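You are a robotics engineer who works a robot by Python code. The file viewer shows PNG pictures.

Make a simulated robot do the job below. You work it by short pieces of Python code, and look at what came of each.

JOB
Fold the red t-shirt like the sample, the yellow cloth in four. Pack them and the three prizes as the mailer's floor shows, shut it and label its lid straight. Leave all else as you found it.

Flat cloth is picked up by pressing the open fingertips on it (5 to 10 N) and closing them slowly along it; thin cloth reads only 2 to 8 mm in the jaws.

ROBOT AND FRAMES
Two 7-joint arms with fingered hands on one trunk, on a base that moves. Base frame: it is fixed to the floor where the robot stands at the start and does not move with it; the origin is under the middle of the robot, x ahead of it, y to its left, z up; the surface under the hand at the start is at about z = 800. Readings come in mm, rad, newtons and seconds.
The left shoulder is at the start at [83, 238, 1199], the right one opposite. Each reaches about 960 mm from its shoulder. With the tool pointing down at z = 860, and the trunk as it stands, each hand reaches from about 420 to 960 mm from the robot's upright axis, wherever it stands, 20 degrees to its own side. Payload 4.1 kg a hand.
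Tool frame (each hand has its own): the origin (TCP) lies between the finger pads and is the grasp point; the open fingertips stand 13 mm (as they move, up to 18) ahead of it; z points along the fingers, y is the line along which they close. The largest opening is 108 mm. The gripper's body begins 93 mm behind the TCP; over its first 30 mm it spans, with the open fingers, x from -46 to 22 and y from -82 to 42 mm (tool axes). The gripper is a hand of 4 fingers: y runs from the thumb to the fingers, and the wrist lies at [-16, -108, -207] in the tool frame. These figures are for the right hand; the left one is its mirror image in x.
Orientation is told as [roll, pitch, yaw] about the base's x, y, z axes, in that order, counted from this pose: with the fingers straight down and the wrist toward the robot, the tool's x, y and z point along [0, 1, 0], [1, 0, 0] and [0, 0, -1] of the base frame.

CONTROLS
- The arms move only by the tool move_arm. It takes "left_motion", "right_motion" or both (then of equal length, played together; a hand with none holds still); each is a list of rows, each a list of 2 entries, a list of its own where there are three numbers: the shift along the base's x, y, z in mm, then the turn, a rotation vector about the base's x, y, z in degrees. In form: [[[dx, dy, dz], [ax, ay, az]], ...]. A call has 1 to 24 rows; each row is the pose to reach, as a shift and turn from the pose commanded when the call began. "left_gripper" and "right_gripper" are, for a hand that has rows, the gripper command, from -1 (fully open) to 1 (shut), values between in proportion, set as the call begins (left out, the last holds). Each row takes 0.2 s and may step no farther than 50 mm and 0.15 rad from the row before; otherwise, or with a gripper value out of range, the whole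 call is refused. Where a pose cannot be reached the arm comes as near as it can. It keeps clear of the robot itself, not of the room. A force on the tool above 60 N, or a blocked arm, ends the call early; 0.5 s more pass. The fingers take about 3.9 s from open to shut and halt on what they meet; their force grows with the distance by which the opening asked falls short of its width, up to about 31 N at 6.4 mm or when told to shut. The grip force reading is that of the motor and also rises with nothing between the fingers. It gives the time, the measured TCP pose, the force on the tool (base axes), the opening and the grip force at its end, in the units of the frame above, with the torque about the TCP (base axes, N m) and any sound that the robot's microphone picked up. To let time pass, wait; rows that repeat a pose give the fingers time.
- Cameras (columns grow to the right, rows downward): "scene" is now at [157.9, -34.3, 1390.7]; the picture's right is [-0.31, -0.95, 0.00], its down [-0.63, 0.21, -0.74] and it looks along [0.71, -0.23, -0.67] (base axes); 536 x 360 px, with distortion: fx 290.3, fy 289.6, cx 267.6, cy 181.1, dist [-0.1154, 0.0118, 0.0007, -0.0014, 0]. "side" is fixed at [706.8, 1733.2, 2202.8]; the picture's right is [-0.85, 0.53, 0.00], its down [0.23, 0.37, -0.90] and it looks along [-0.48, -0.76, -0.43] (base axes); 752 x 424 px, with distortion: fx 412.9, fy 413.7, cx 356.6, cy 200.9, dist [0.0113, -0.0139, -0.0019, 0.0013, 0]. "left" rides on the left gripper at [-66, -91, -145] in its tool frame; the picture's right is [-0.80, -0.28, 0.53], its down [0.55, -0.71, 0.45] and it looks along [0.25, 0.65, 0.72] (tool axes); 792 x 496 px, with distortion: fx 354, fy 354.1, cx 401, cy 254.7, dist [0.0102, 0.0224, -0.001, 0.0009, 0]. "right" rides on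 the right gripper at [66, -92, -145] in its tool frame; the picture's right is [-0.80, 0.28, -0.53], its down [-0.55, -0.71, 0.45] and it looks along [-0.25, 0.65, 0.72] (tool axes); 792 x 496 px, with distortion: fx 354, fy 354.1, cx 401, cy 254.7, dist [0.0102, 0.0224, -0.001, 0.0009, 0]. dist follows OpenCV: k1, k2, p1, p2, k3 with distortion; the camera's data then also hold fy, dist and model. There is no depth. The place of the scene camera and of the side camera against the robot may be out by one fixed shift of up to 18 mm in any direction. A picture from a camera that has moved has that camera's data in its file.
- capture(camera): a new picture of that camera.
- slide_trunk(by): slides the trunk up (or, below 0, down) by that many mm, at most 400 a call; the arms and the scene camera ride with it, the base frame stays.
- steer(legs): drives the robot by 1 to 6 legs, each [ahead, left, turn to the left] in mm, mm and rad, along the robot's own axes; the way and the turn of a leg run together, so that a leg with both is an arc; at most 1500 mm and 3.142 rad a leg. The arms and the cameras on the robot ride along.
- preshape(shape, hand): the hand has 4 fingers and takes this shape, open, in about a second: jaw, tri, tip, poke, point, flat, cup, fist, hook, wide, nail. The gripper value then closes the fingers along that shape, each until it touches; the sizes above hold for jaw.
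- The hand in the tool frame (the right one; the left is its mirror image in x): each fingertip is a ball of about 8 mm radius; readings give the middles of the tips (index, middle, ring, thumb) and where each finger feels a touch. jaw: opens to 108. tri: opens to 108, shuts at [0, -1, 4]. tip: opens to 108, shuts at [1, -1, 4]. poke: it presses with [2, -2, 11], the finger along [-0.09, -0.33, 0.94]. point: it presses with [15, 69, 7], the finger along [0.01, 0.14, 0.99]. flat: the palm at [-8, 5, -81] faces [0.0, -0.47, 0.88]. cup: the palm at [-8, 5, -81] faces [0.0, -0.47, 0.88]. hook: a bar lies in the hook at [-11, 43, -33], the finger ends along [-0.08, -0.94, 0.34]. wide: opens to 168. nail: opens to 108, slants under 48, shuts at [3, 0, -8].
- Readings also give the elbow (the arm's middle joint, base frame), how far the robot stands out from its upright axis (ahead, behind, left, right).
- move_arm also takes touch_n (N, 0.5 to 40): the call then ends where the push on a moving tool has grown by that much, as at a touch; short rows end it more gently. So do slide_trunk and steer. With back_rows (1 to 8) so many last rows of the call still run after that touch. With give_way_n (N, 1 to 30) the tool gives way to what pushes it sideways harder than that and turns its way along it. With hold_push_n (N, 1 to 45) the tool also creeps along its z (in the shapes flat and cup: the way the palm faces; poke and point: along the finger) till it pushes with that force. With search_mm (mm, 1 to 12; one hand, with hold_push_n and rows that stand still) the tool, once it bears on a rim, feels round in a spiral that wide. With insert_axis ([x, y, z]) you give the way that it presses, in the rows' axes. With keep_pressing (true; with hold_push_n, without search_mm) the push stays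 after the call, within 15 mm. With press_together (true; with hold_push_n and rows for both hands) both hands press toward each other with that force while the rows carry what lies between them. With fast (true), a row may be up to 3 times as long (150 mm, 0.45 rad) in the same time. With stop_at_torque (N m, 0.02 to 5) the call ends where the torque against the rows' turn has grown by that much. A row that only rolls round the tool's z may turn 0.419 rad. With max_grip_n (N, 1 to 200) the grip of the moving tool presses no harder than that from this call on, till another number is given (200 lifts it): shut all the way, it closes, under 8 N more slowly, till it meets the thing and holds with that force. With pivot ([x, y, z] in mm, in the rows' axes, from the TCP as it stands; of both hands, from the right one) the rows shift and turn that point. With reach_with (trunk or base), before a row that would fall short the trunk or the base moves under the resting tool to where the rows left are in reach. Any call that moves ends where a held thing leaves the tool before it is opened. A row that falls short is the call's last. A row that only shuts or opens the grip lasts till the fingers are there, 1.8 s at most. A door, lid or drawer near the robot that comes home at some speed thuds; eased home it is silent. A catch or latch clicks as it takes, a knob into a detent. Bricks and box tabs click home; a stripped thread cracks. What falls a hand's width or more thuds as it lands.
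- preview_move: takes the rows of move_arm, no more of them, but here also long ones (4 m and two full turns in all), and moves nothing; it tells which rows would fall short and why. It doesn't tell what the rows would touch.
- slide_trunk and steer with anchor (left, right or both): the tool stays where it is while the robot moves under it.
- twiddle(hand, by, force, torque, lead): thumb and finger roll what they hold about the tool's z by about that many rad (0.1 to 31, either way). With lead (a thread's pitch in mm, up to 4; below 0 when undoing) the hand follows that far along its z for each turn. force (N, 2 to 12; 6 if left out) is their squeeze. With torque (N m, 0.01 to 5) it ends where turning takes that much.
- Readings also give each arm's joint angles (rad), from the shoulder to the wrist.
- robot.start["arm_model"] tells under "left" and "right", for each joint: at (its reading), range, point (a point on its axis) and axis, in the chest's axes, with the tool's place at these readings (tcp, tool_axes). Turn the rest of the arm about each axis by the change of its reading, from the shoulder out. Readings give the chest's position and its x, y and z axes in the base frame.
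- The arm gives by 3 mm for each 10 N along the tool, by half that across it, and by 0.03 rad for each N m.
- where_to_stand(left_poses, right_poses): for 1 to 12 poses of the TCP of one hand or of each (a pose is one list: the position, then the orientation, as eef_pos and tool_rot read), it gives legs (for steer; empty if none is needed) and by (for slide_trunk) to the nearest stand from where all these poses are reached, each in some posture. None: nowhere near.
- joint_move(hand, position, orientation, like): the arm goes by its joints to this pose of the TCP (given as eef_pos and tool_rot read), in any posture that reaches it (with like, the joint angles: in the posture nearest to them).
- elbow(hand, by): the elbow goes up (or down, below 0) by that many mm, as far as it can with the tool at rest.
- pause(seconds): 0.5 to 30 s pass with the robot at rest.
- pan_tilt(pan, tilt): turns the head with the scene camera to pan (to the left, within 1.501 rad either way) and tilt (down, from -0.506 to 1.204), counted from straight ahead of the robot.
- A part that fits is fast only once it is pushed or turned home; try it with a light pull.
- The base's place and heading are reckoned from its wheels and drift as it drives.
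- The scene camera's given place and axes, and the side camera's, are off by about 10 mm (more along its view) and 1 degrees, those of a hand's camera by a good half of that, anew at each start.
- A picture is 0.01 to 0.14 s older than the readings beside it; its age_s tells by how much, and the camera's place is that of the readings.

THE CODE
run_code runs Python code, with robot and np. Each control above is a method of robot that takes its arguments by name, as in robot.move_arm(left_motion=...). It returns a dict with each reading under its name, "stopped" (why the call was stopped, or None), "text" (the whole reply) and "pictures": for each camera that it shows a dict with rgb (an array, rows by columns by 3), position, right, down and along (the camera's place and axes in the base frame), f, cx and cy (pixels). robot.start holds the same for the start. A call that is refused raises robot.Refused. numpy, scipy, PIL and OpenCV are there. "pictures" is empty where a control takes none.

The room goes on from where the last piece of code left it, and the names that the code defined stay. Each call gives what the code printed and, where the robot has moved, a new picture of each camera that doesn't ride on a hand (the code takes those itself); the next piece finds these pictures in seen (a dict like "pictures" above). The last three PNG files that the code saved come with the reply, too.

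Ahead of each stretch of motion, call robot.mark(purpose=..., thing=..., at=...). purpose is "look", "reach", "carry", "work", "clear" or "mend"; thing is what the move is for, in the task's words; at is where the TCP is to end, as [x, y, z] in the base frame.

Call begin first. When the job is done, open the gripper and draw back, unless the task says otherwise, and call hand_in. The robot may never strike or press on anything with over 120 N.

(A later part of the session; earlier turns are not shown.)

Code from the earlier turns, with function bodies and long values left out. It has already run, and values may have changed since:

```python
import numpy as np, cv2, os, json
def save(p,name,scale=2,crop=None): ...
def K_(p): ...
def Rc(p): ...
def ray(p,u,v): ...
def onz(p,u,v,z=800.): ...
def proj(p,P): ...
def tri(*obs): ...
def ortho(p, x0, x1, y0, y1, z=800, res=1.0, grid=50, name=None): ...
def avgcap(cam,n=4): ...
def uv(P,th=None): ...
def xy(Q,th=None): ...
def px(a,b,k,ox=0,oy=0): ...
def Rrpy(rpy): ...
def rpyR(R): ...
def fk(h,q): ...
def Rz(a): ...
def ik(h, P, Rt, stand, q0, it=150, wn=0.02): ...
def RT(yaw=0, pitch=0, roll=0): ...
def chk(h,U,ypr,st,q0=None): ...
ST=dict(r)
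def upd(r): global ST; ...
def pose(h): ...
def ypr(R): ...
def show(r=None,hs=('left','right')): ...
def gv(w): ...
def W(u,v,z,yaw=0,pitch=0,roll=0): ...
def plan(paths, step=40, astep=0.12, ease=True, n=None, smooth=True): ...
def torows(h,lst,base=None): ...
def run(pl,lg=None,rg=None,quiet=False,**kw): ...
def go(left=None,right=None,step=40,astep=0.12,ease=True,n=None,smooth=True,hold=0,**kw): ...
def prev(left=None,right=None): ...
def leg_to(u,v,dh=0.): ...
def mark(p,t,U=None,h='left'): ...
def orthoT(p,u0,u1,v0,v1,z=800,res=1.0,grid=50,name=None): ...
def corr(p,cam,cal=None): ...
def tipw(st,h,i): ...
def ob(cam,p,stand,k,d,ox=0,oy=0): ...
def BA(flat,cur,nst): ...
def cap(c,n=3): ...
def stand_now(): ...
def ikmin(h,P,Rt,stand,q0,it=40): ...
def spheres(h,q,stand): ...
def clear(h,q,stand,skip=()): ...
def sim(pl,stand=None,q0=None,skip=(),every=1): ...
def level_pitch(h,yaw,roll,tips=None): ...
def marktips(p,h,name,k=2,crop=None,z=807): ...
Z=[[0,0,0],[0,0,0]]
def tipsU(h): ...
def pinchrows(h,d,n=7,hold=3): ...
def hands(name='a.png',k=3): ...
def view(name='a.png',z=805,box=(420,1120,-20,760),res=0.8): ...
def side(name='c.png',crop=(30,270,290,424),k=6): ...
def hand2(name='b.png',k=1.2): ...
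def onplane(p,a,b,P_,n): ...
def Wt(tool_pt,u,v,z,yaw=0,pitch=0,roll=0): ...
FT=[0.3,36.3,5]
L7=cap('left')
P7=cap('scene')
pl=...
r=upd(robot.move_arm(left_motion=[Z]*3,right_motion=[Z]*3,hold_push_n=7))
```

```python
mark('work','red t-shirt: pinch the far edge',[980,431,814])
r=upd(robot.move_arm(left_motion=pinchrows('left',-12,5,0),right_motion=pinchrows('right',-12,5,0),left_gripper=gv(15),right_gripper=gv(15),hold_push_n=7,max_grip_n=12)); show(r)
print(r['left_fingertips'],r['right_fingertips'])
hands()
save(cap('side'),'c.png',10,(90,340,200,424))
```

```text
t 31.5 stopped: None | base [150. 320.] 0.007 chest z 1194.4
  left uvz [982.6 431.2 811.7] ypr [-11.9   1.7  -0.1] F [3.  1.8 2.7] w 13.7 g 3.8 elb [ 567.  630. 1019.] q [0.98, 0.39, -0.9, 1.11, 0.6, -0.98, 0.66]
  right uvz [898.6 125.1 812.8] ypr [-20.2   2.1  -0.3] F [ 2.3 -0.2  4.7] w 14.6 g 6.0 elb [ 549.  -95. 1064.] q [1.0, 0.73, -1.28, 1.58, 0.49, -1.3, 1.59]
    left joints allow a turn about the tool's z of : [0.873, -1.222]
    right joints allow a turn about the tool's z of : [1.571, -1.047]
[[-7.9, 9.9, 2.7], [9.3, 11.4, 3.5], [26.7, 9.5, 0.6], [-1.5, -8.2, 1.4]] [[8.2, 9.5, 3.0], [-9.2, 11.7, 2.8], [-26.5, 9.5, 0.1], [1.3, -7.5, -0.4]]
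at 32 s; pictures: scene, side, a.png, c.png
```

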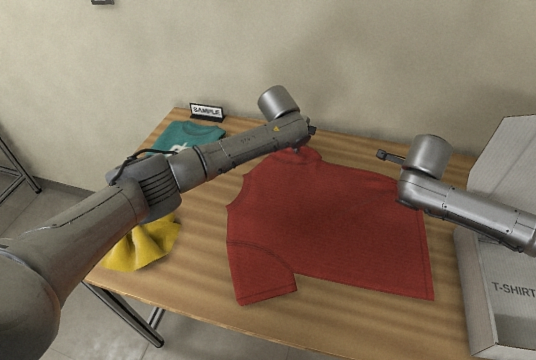

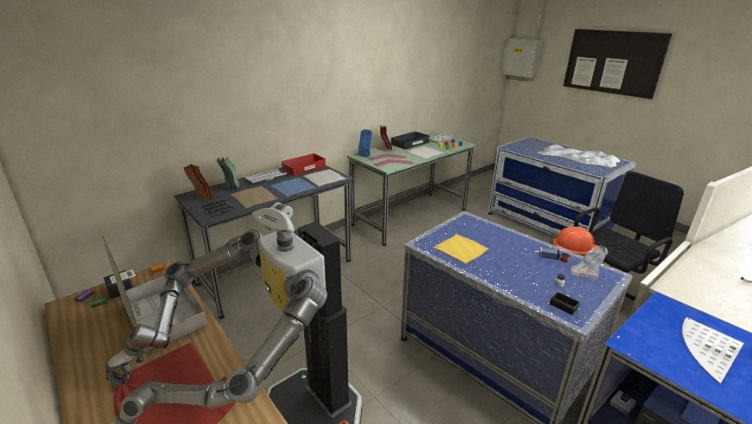

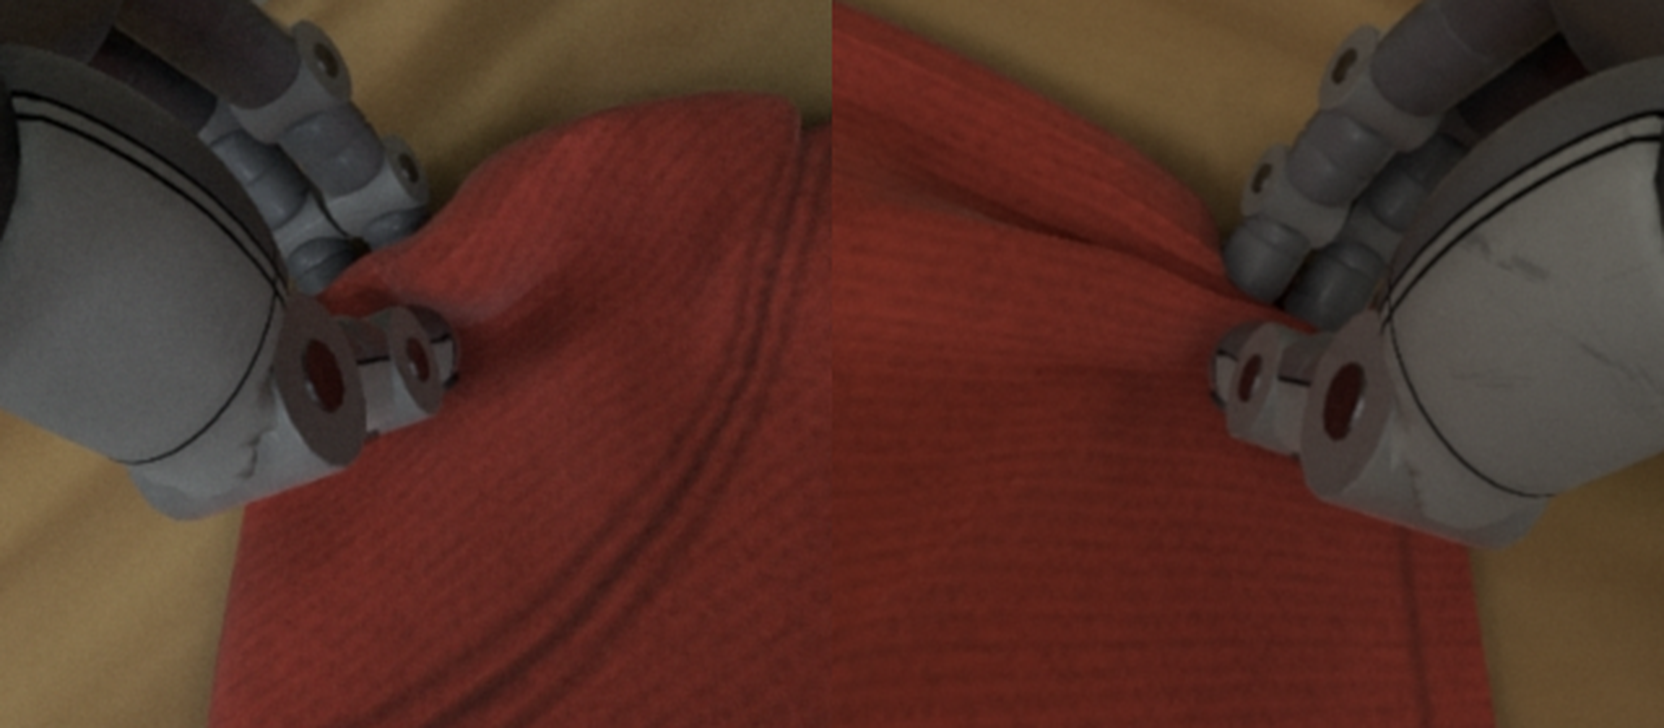

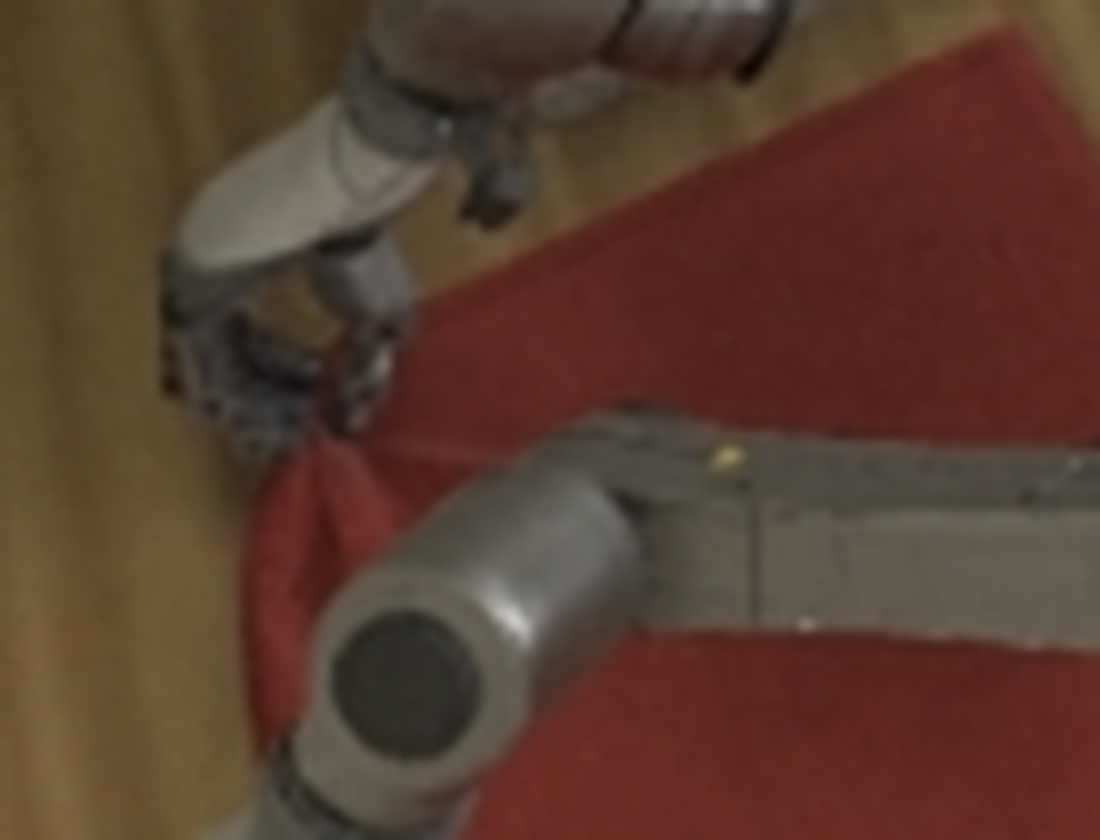

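```python
r=upd(robot.move_arm(left_motion=[Z]*3,right_motion=[Z]*3,left_gripper=1,right_gripper=1,hold_push_n=5,max_grip_n=12)); show(r)
print(r['left_fingertips'],r['right_fingertips'])
hands('a.png')
mark('work','red t-shirt: fold the far side in',[972,432,838])
r=go(left=[W(972,432,840,-11,6)],right=[W(893,125,834,-19,6)],n=3)
print(r['left_fingertips'],r['right_fingertips'])
hands('b.png')
save(cap('side'),'c.png',10,(90,340,200,424))
```

```text
t 33.0 stopped: None | base [150. 320.] 0.007 chest z 1194.5
  left uvz [982.2 431.3 812.4] ypr [-11.9   1.6  -0.1] F [1.6 2.  5.6] w 7.2 g 11.8 elb [ 568.  629. 1019.] q [0.98, 0.39, -0.9, 1.1, 0.6, -0.98, 0.65]
  right uvz [898.1 125.1 813.7] ypr [-20.2   2.2  -0.3] F [ 1.5 -0.4  5.9] w 6.3 g 11.9 elb [ 549.  -95. 1064.] q [1.0, 0.73, -1.28, 1.58, 0.49, -1.3, 1.59]
    left_mean force : [1.22, 2.33, 5.66]
    right_mean force : [1.65, -0.23, 5.62]
    left joints allow a turn about the tool's z of : [0.873, -1.222]
    right joints allow a turn about the tool's z of : [1.571, -1.047]
[[-8.4, 9.0, 4.1], [9.6, 10.1, 2.9], [27.1, 5.2, 0.2], [-0.9, -6.8, 1.4]] [[8.9, 9.3, 4.0], [-10.4, 9.4, 2.8], [-27.5, 5.5, 0.3], [1.6, -6.6, 1.9]]
t 34.3 stopped: None | base [150. 320.] 0.007 chest z 1194.4
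  left uvz [971.9 432.2 838.2] ypr [-11.1   6.3  -0. ] F [0.3 0.1 0.6] w 3.4 g 11.8 elb [ 554.  654. 1008.] q [0.92, 0.44, -0.87, 1.28, 0.48, -1.02, 0.75]
  right uvz [893.5 125.4 831.8] ypr [-18.9   6.    0.3] F [ 1.  -0.1  0.5] w 4.2 g 12.3 elb [ 543. -108. 1066.] q [0.98, 0.77, -1.27, 1.67, 0.42, -1.31, 1.62]
    left joints allow a turn about the tool's z of : [1.222, -1.396]
    right joints allow a turn about the tool's z of : [1.92, -1.222]
[[-9.9, 8.7, 4.6], [10.0, 9.1, 4.6], [26.8, 3.2, -0.2], [-0.9, -8.5, 1.7]] [[8.6, 9.2, 4.0], [-9.2, 8.2, 2.8], [-26.7, 4.4, 0.3], [1.6, -6.6, 1.9]]
at 34 s; pictures: scene, side, a.png, b.png, c.png
```

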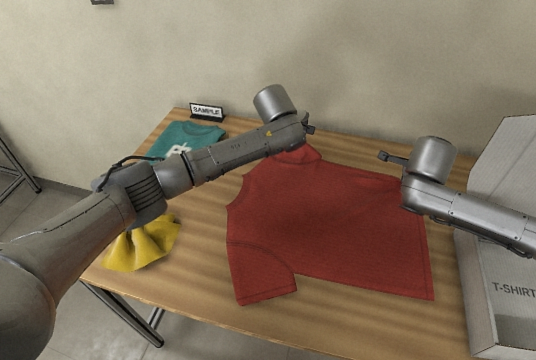

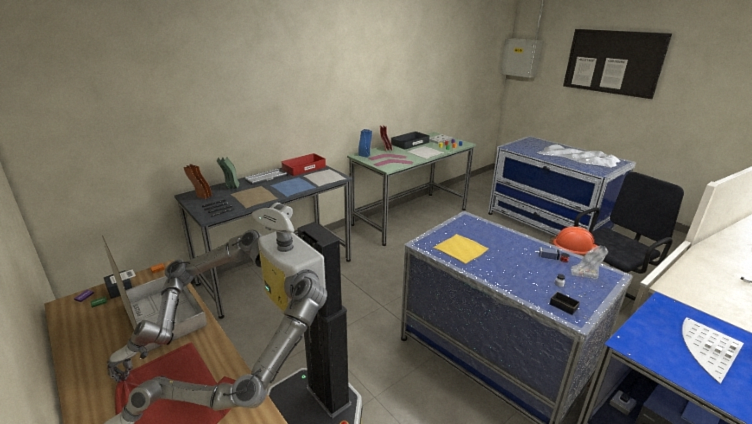

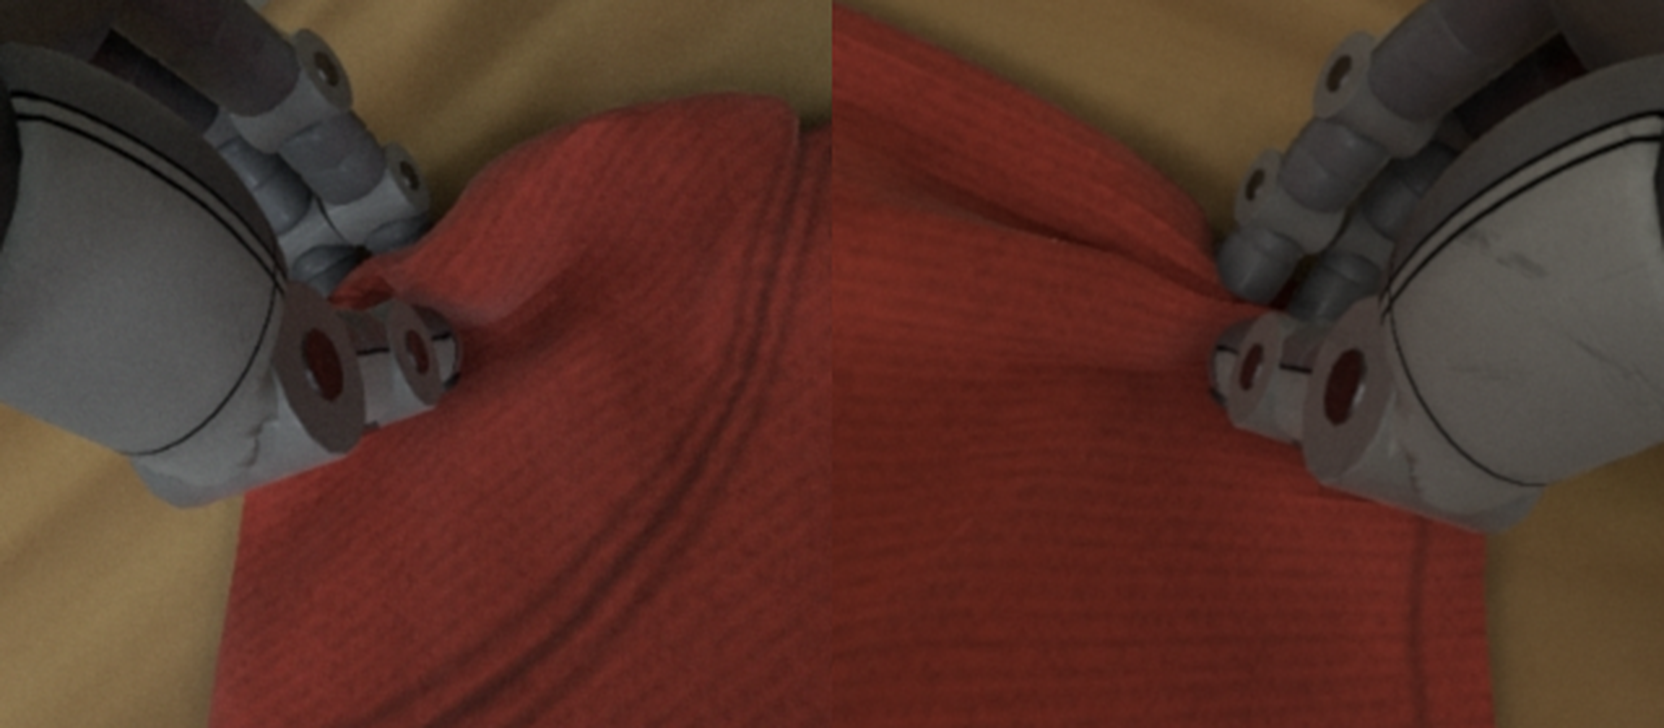

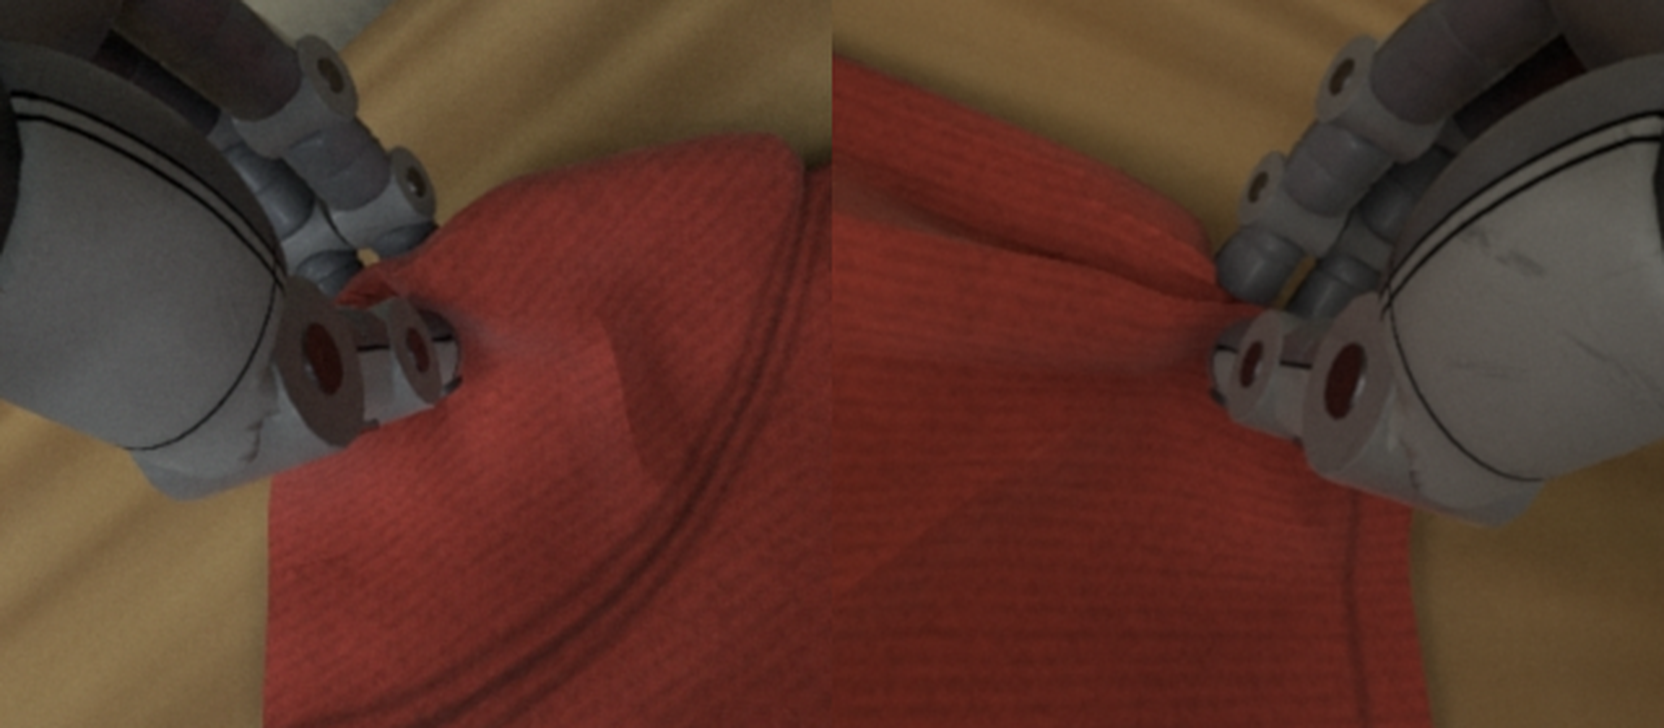

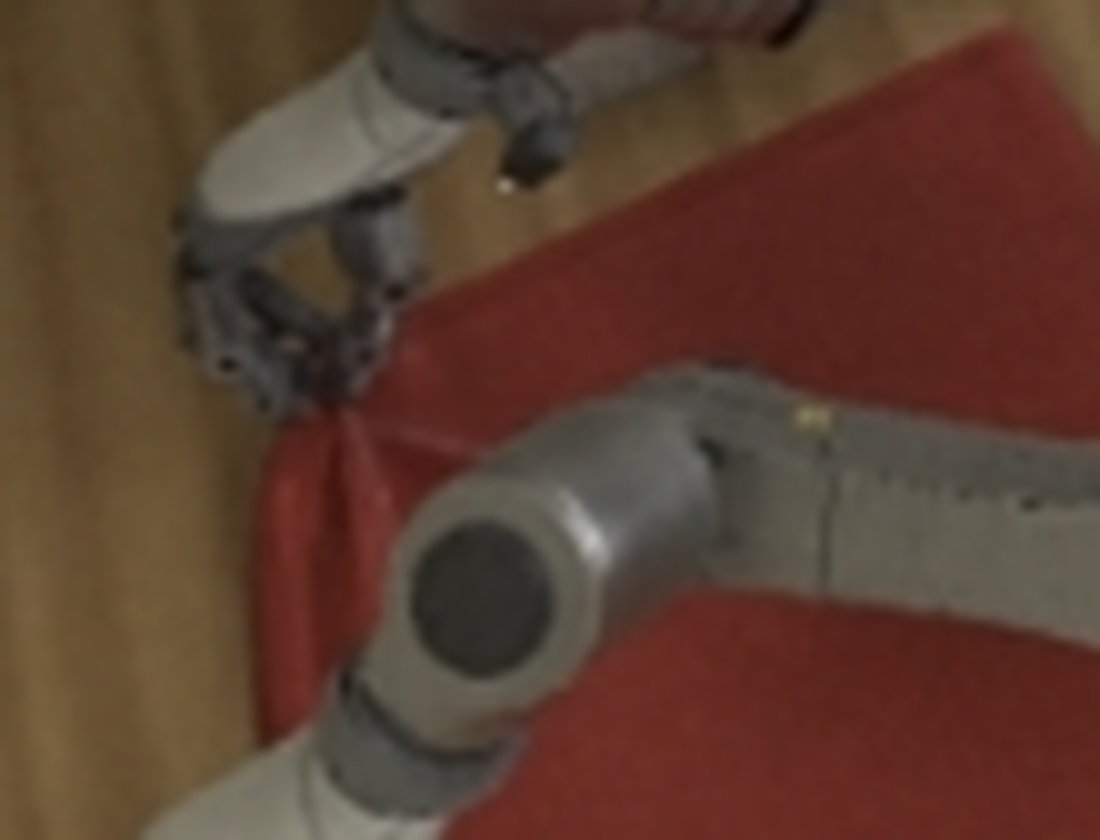

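```python
P8=cap('scene');orthoT(P8,450,1100,0,650,804,0.6,25,'a.png')
pl=plan({'left':[W(925,433,880,-6,13),W(872,434,895,0,22),W(815,434,874,5,32),W(768,434,838,8,40)],'right':[W(884,124,846,-17,12),W(870,123,853,-14,18),W(853,122,850,-11,24),W(838,121,838,-9,28)]},step=22)
sim(pl)
mark('work','red t-shirt: fold the far side in',[768,434,838])
r=run(pl)
hand2('b.png');side('c.png',(60,320,270,424),8)
```

```text
left rows 13 maxerr 0 q [0.36, 0.46, -0.99, 1.85, -0.77, -1.27, 1.43] elb [376. 698. 871.] {'table': (4, 'fore', 12)}
right rows 13 maxerr 0 q [0.79, 0.86, -1.35, 1.86, -0.2, -1.27, 1.78] elb [ 486. -155. 1030.] {'table': (65, 'fore', 12), 'mailer': (23, 'fore', 12), 'lid': (79, 'hand', 12), 'wing_hi': (25, 'hand', 5), 'wing_lo': (28, 'hand', 12)}
t 37.4 stopped: None | base [150. 320.] 0.007 chest z 1196.0
  left uvz [767.9 433.6 838.2] ypr [ 7.8 39.9 -0. ] F [-0.8 -2.5  2.2] w 2.3 g 12.2 elb [377. 702. 873.] q [0.36, 0.47, -1.0, 1.87, -0.77, -1.28, 1.44]
  right uvz [837.6 120.6 837.6] ypr [-9.1 27.8  0.1] F [ 2.2 -0.7  0.1] w 4.4 g 12.4 elb [ 488. -156. 1038.] q [0.81, 0.88, -1.38, 1.88, -0.2, -1.28, 1.81]
    left joints allow a turn about the tool's z of : [2.618, -1.222]
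    right joints allow a turn about the tool's z of : [2.094, -6.283]
at 38 s; pictures: scene, side, a.png, b.png, c.png
```

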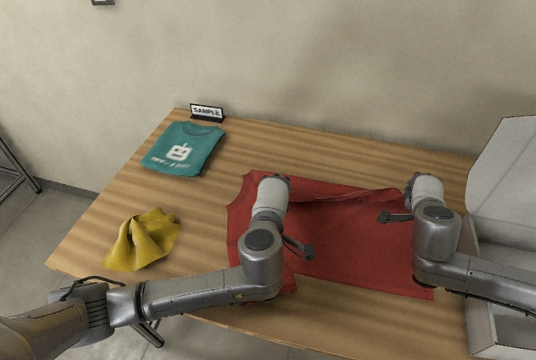

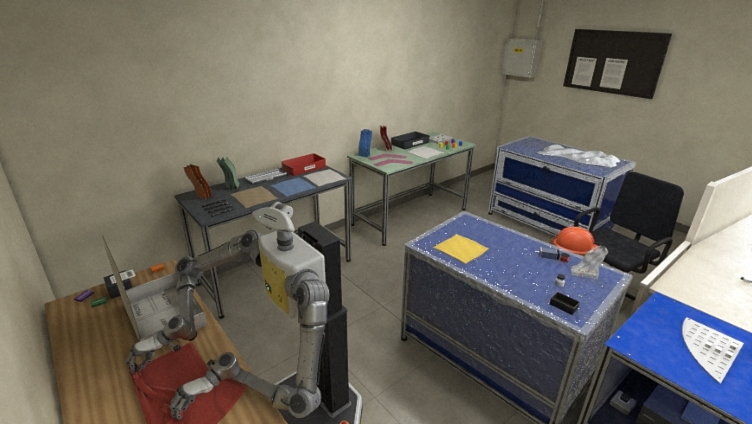

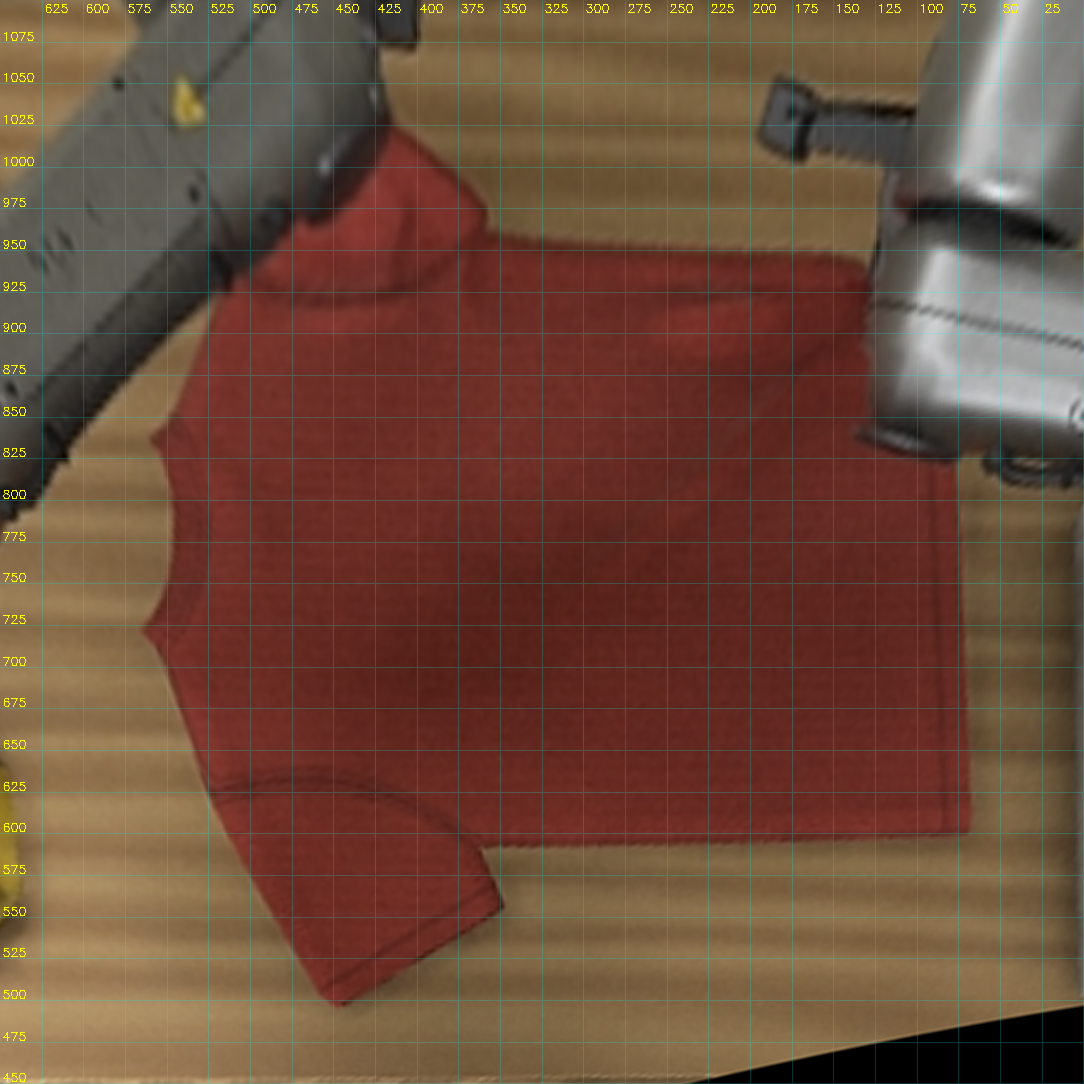

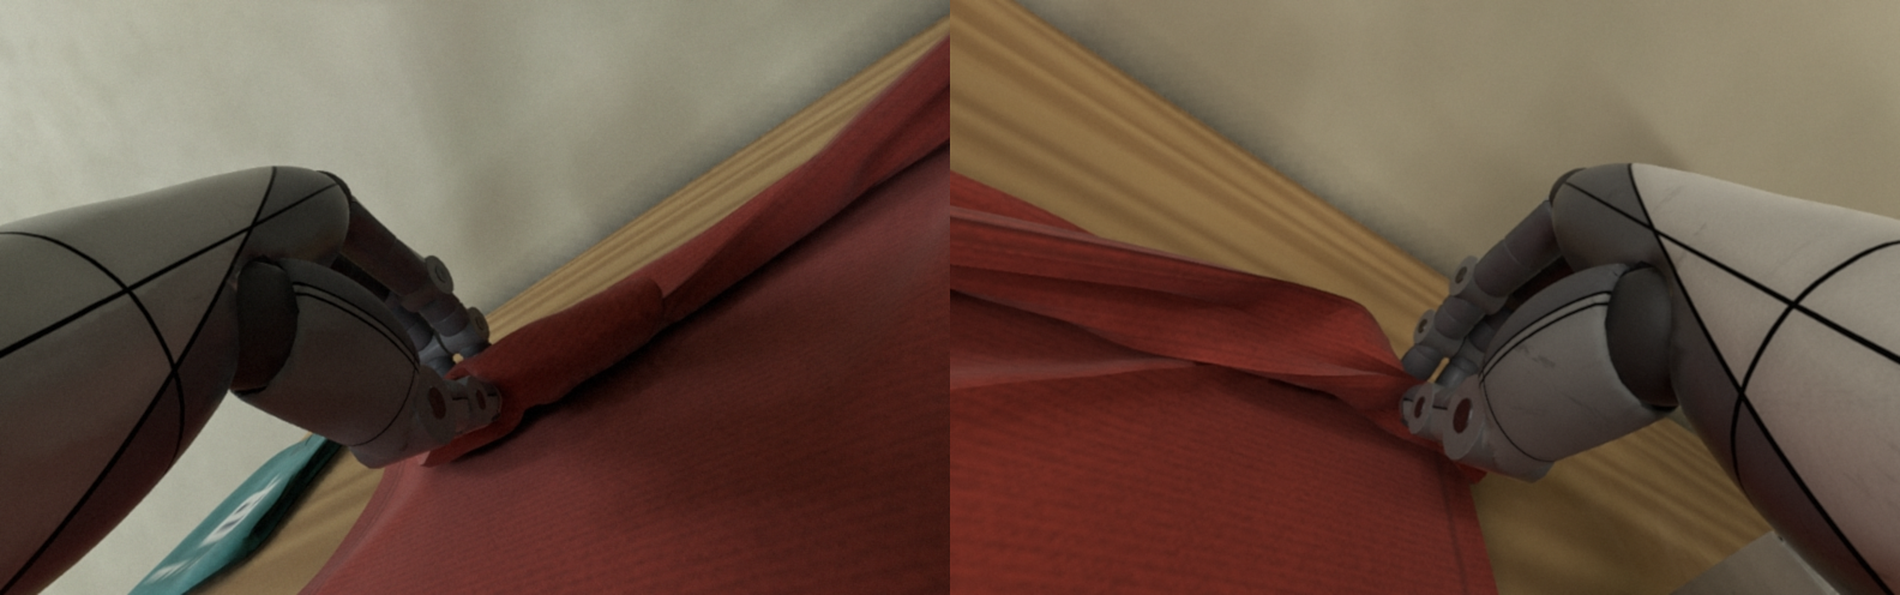

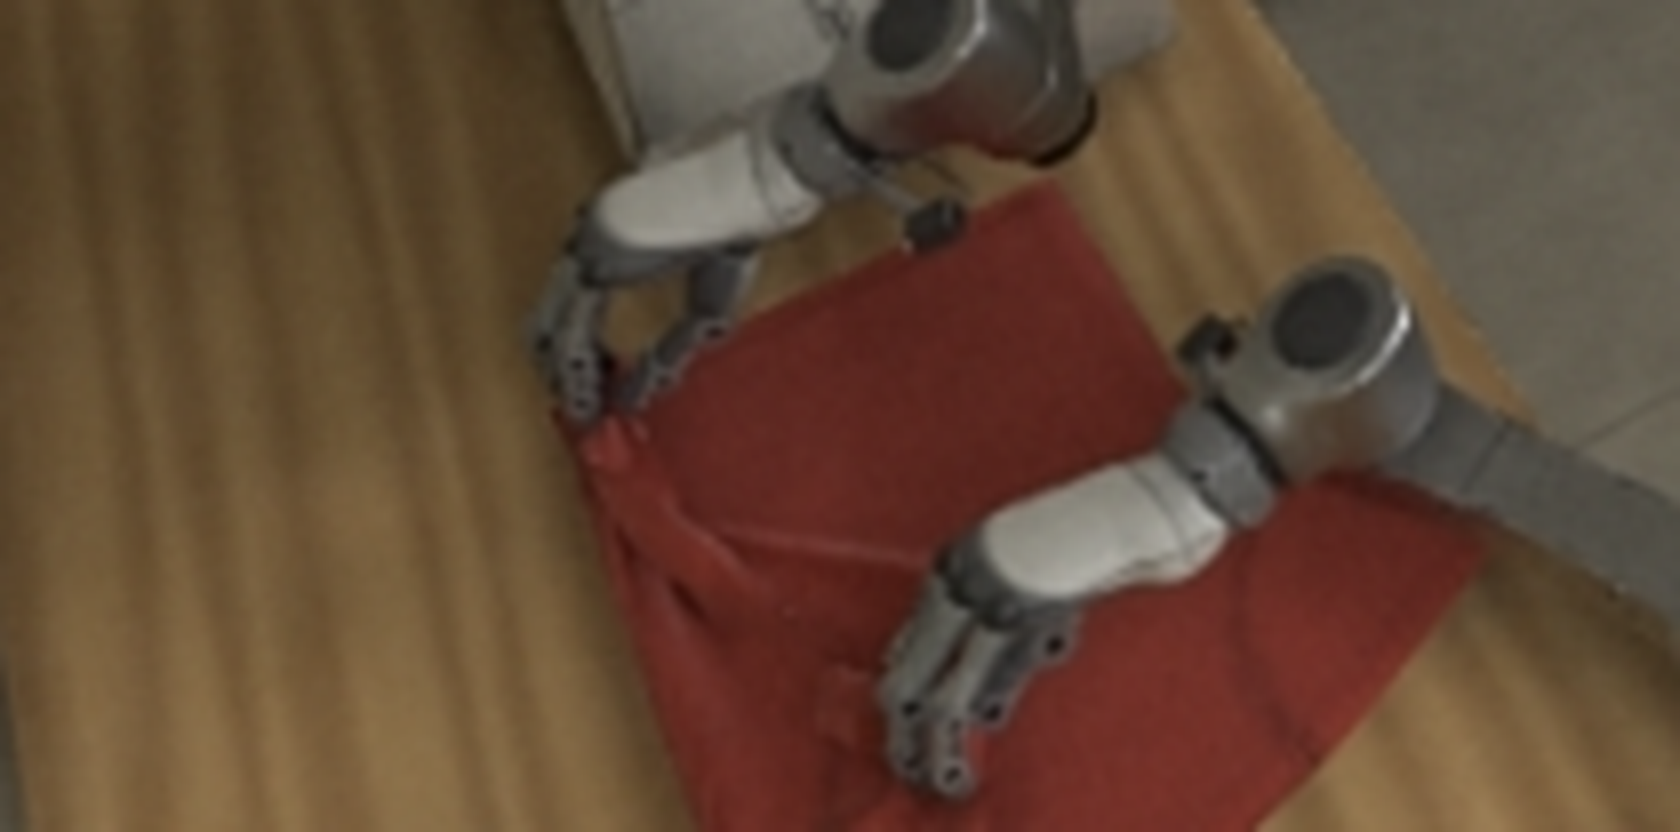

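```python
P9=cap('scene');orthoT(P9,450,1000,0,650,812,0.5,25,'a.png');save(P9,'b.png',7,(210,140,460,310))
```

```text
at 38 s; pictures: a.png, b.png
```

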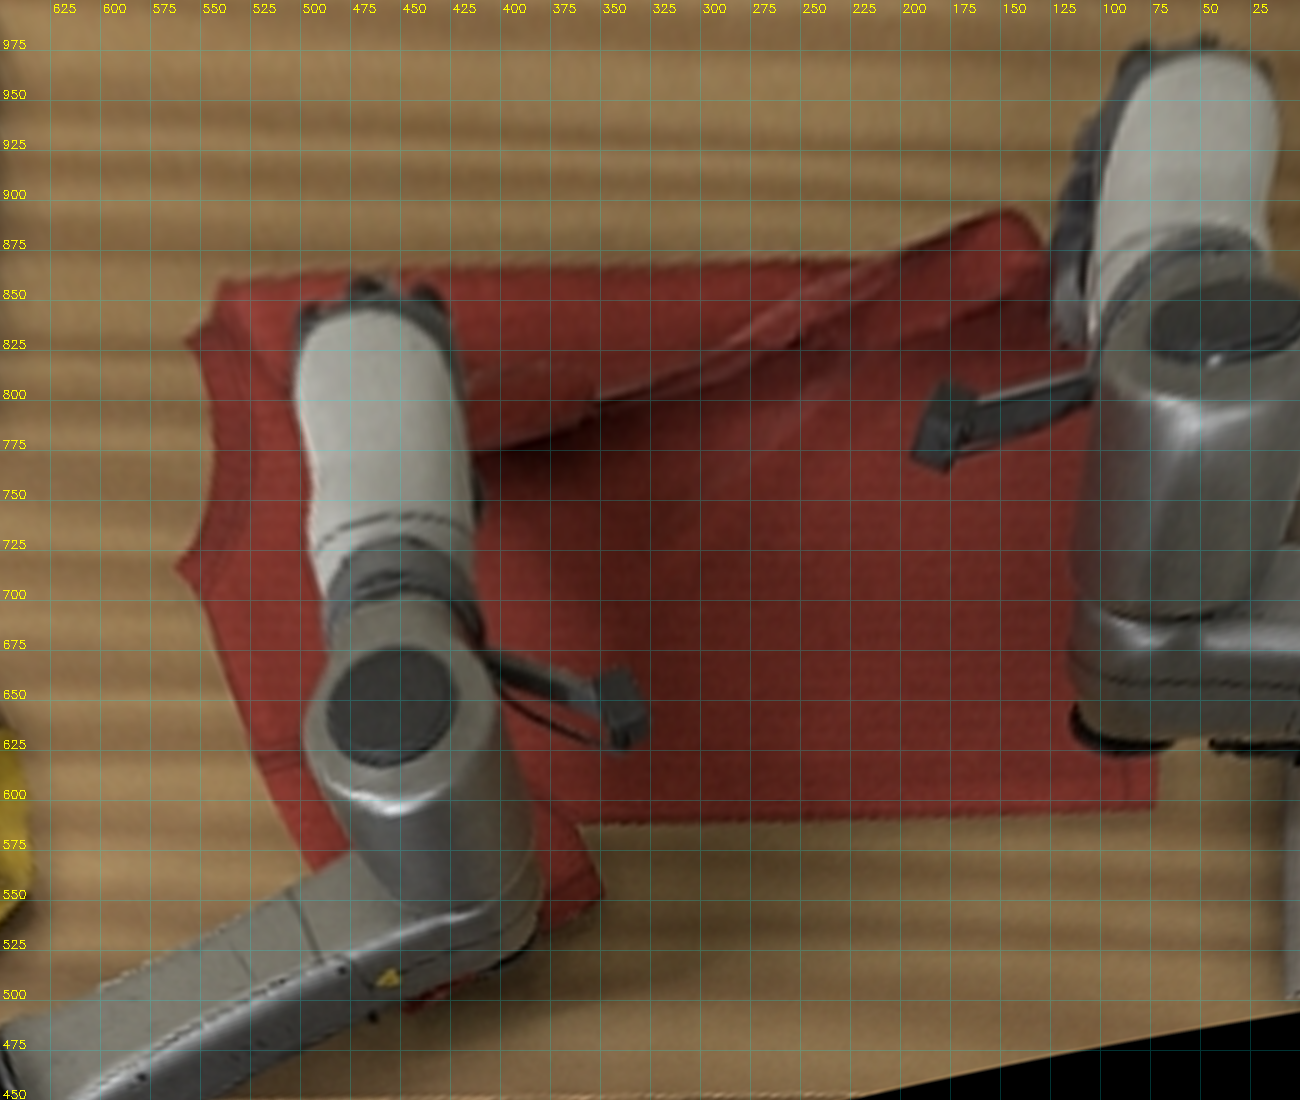

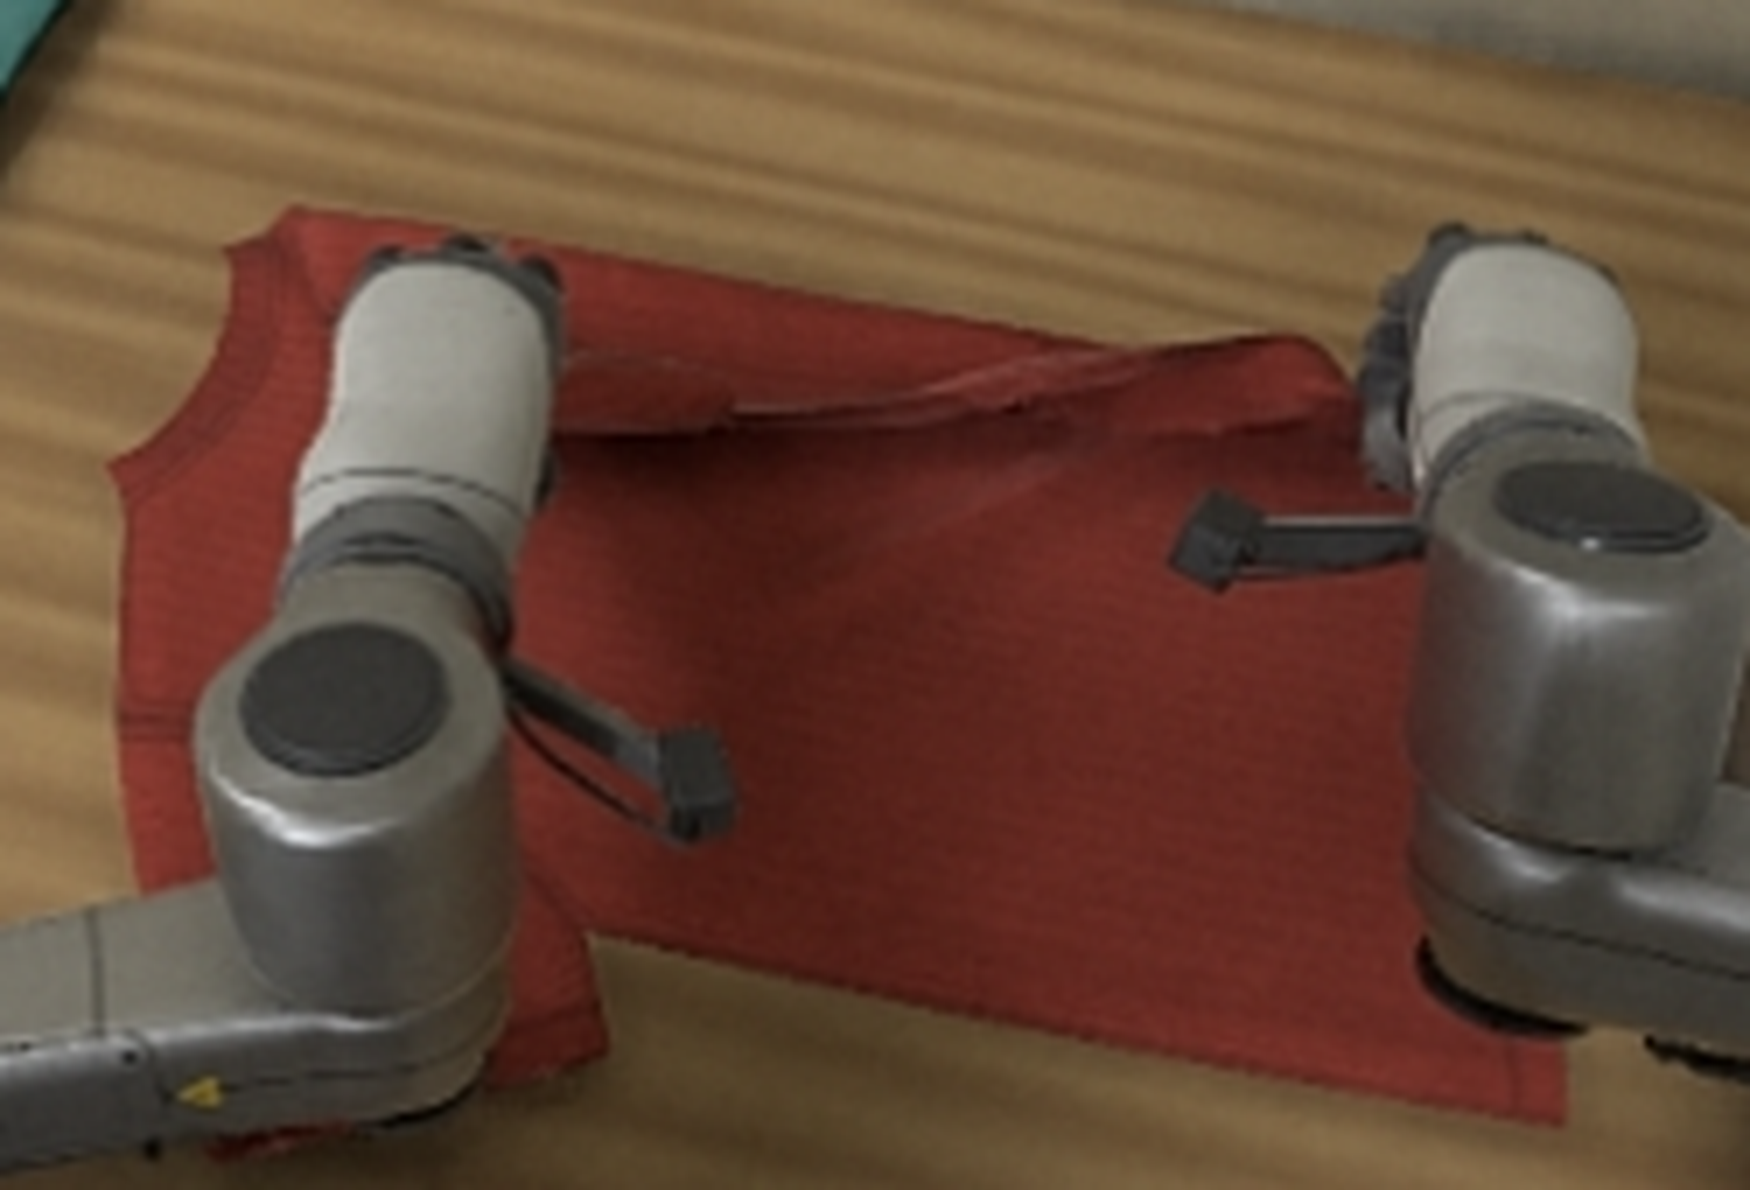

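```python
def sim(pl,stand=None,q0=None,skip=(),minc=None):
    stand=stand or stand_now(); qs={}; mn=1e9; ee=0
    for h,lst in pl.items():
        q=np.array(ST[h+'_joint angles']) if q0 is None else q0[h]; worst={}; em=0
        for i,(P_,R_) in enumerate(lst):
            q,ep,er,pts=ikmin(h,P_,R_,stand,q); em=max(em,ep+er*3)
            for b,(d,n) in clear(h,q,stand,skip).items():
                if b not in worst or d<worst[b][0]: worst[b]=(d,n,i)
        print(h,'rows',len(lst),'maxerr %.0f'%em,'q',q.round(2).tolist(),'elb',uv(pts[3]).round(),{k:v for k,v in worst.items() if v[0]<60}); qs[h]=q
        mn=min(mn,min(v[0] for v in worst.values())); ee=max(ee,em)
    if minc is not None: assert mn>=minc and ee<6, 'clearance %d err %.0f'%(mn,ee)
    return qs
pl=plan({'right':[W(832,120,833,-8,22),W(812,119,827,-6,13),W(772,118,825,-4,6)]},step=9,astep=0.06)
sim(pl,minc=10)
mark('work','red t-shirt: brush the far hem flap flat',[772,118,825])
r=run(pl,rg=gv(24))
P10=cap('scene');save(P10,'a.png',7,(210,140,460,310));save(cap('right'),'b.png',2);side('c.png',(60,320,270,424),8);
```

```text
right rows 11 maxerr 0 q [0.85, 0.99, -1.35, 2.06, 0.27, -1.24, 1.61] elb [ 483. -184. 1076.] {'mailer': (28, 'fore', 0), 'wing_hi': (28, 'hand', 4), 'wing_lo': (17, 'hand', 10)}
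t 40.4 stopped: None | base [150. 320.] 0.007 chest z 1196.0
  right uvz [772.4 117.3 825.6] ypr [-3.9  6.3 -0.4] F [1.2 0.1 1.8] w 24.3 g 0.0 elb [ 484. -184. 1081.] q [0.87, 1.0, -1.37, 2.08, 0.26, -1.25, 1.62]
    right joints allow a turn about the tool's z of : [1.571, -1.396]
at 40 s; pictures: scene, side, a.png, b.png, c.png
```

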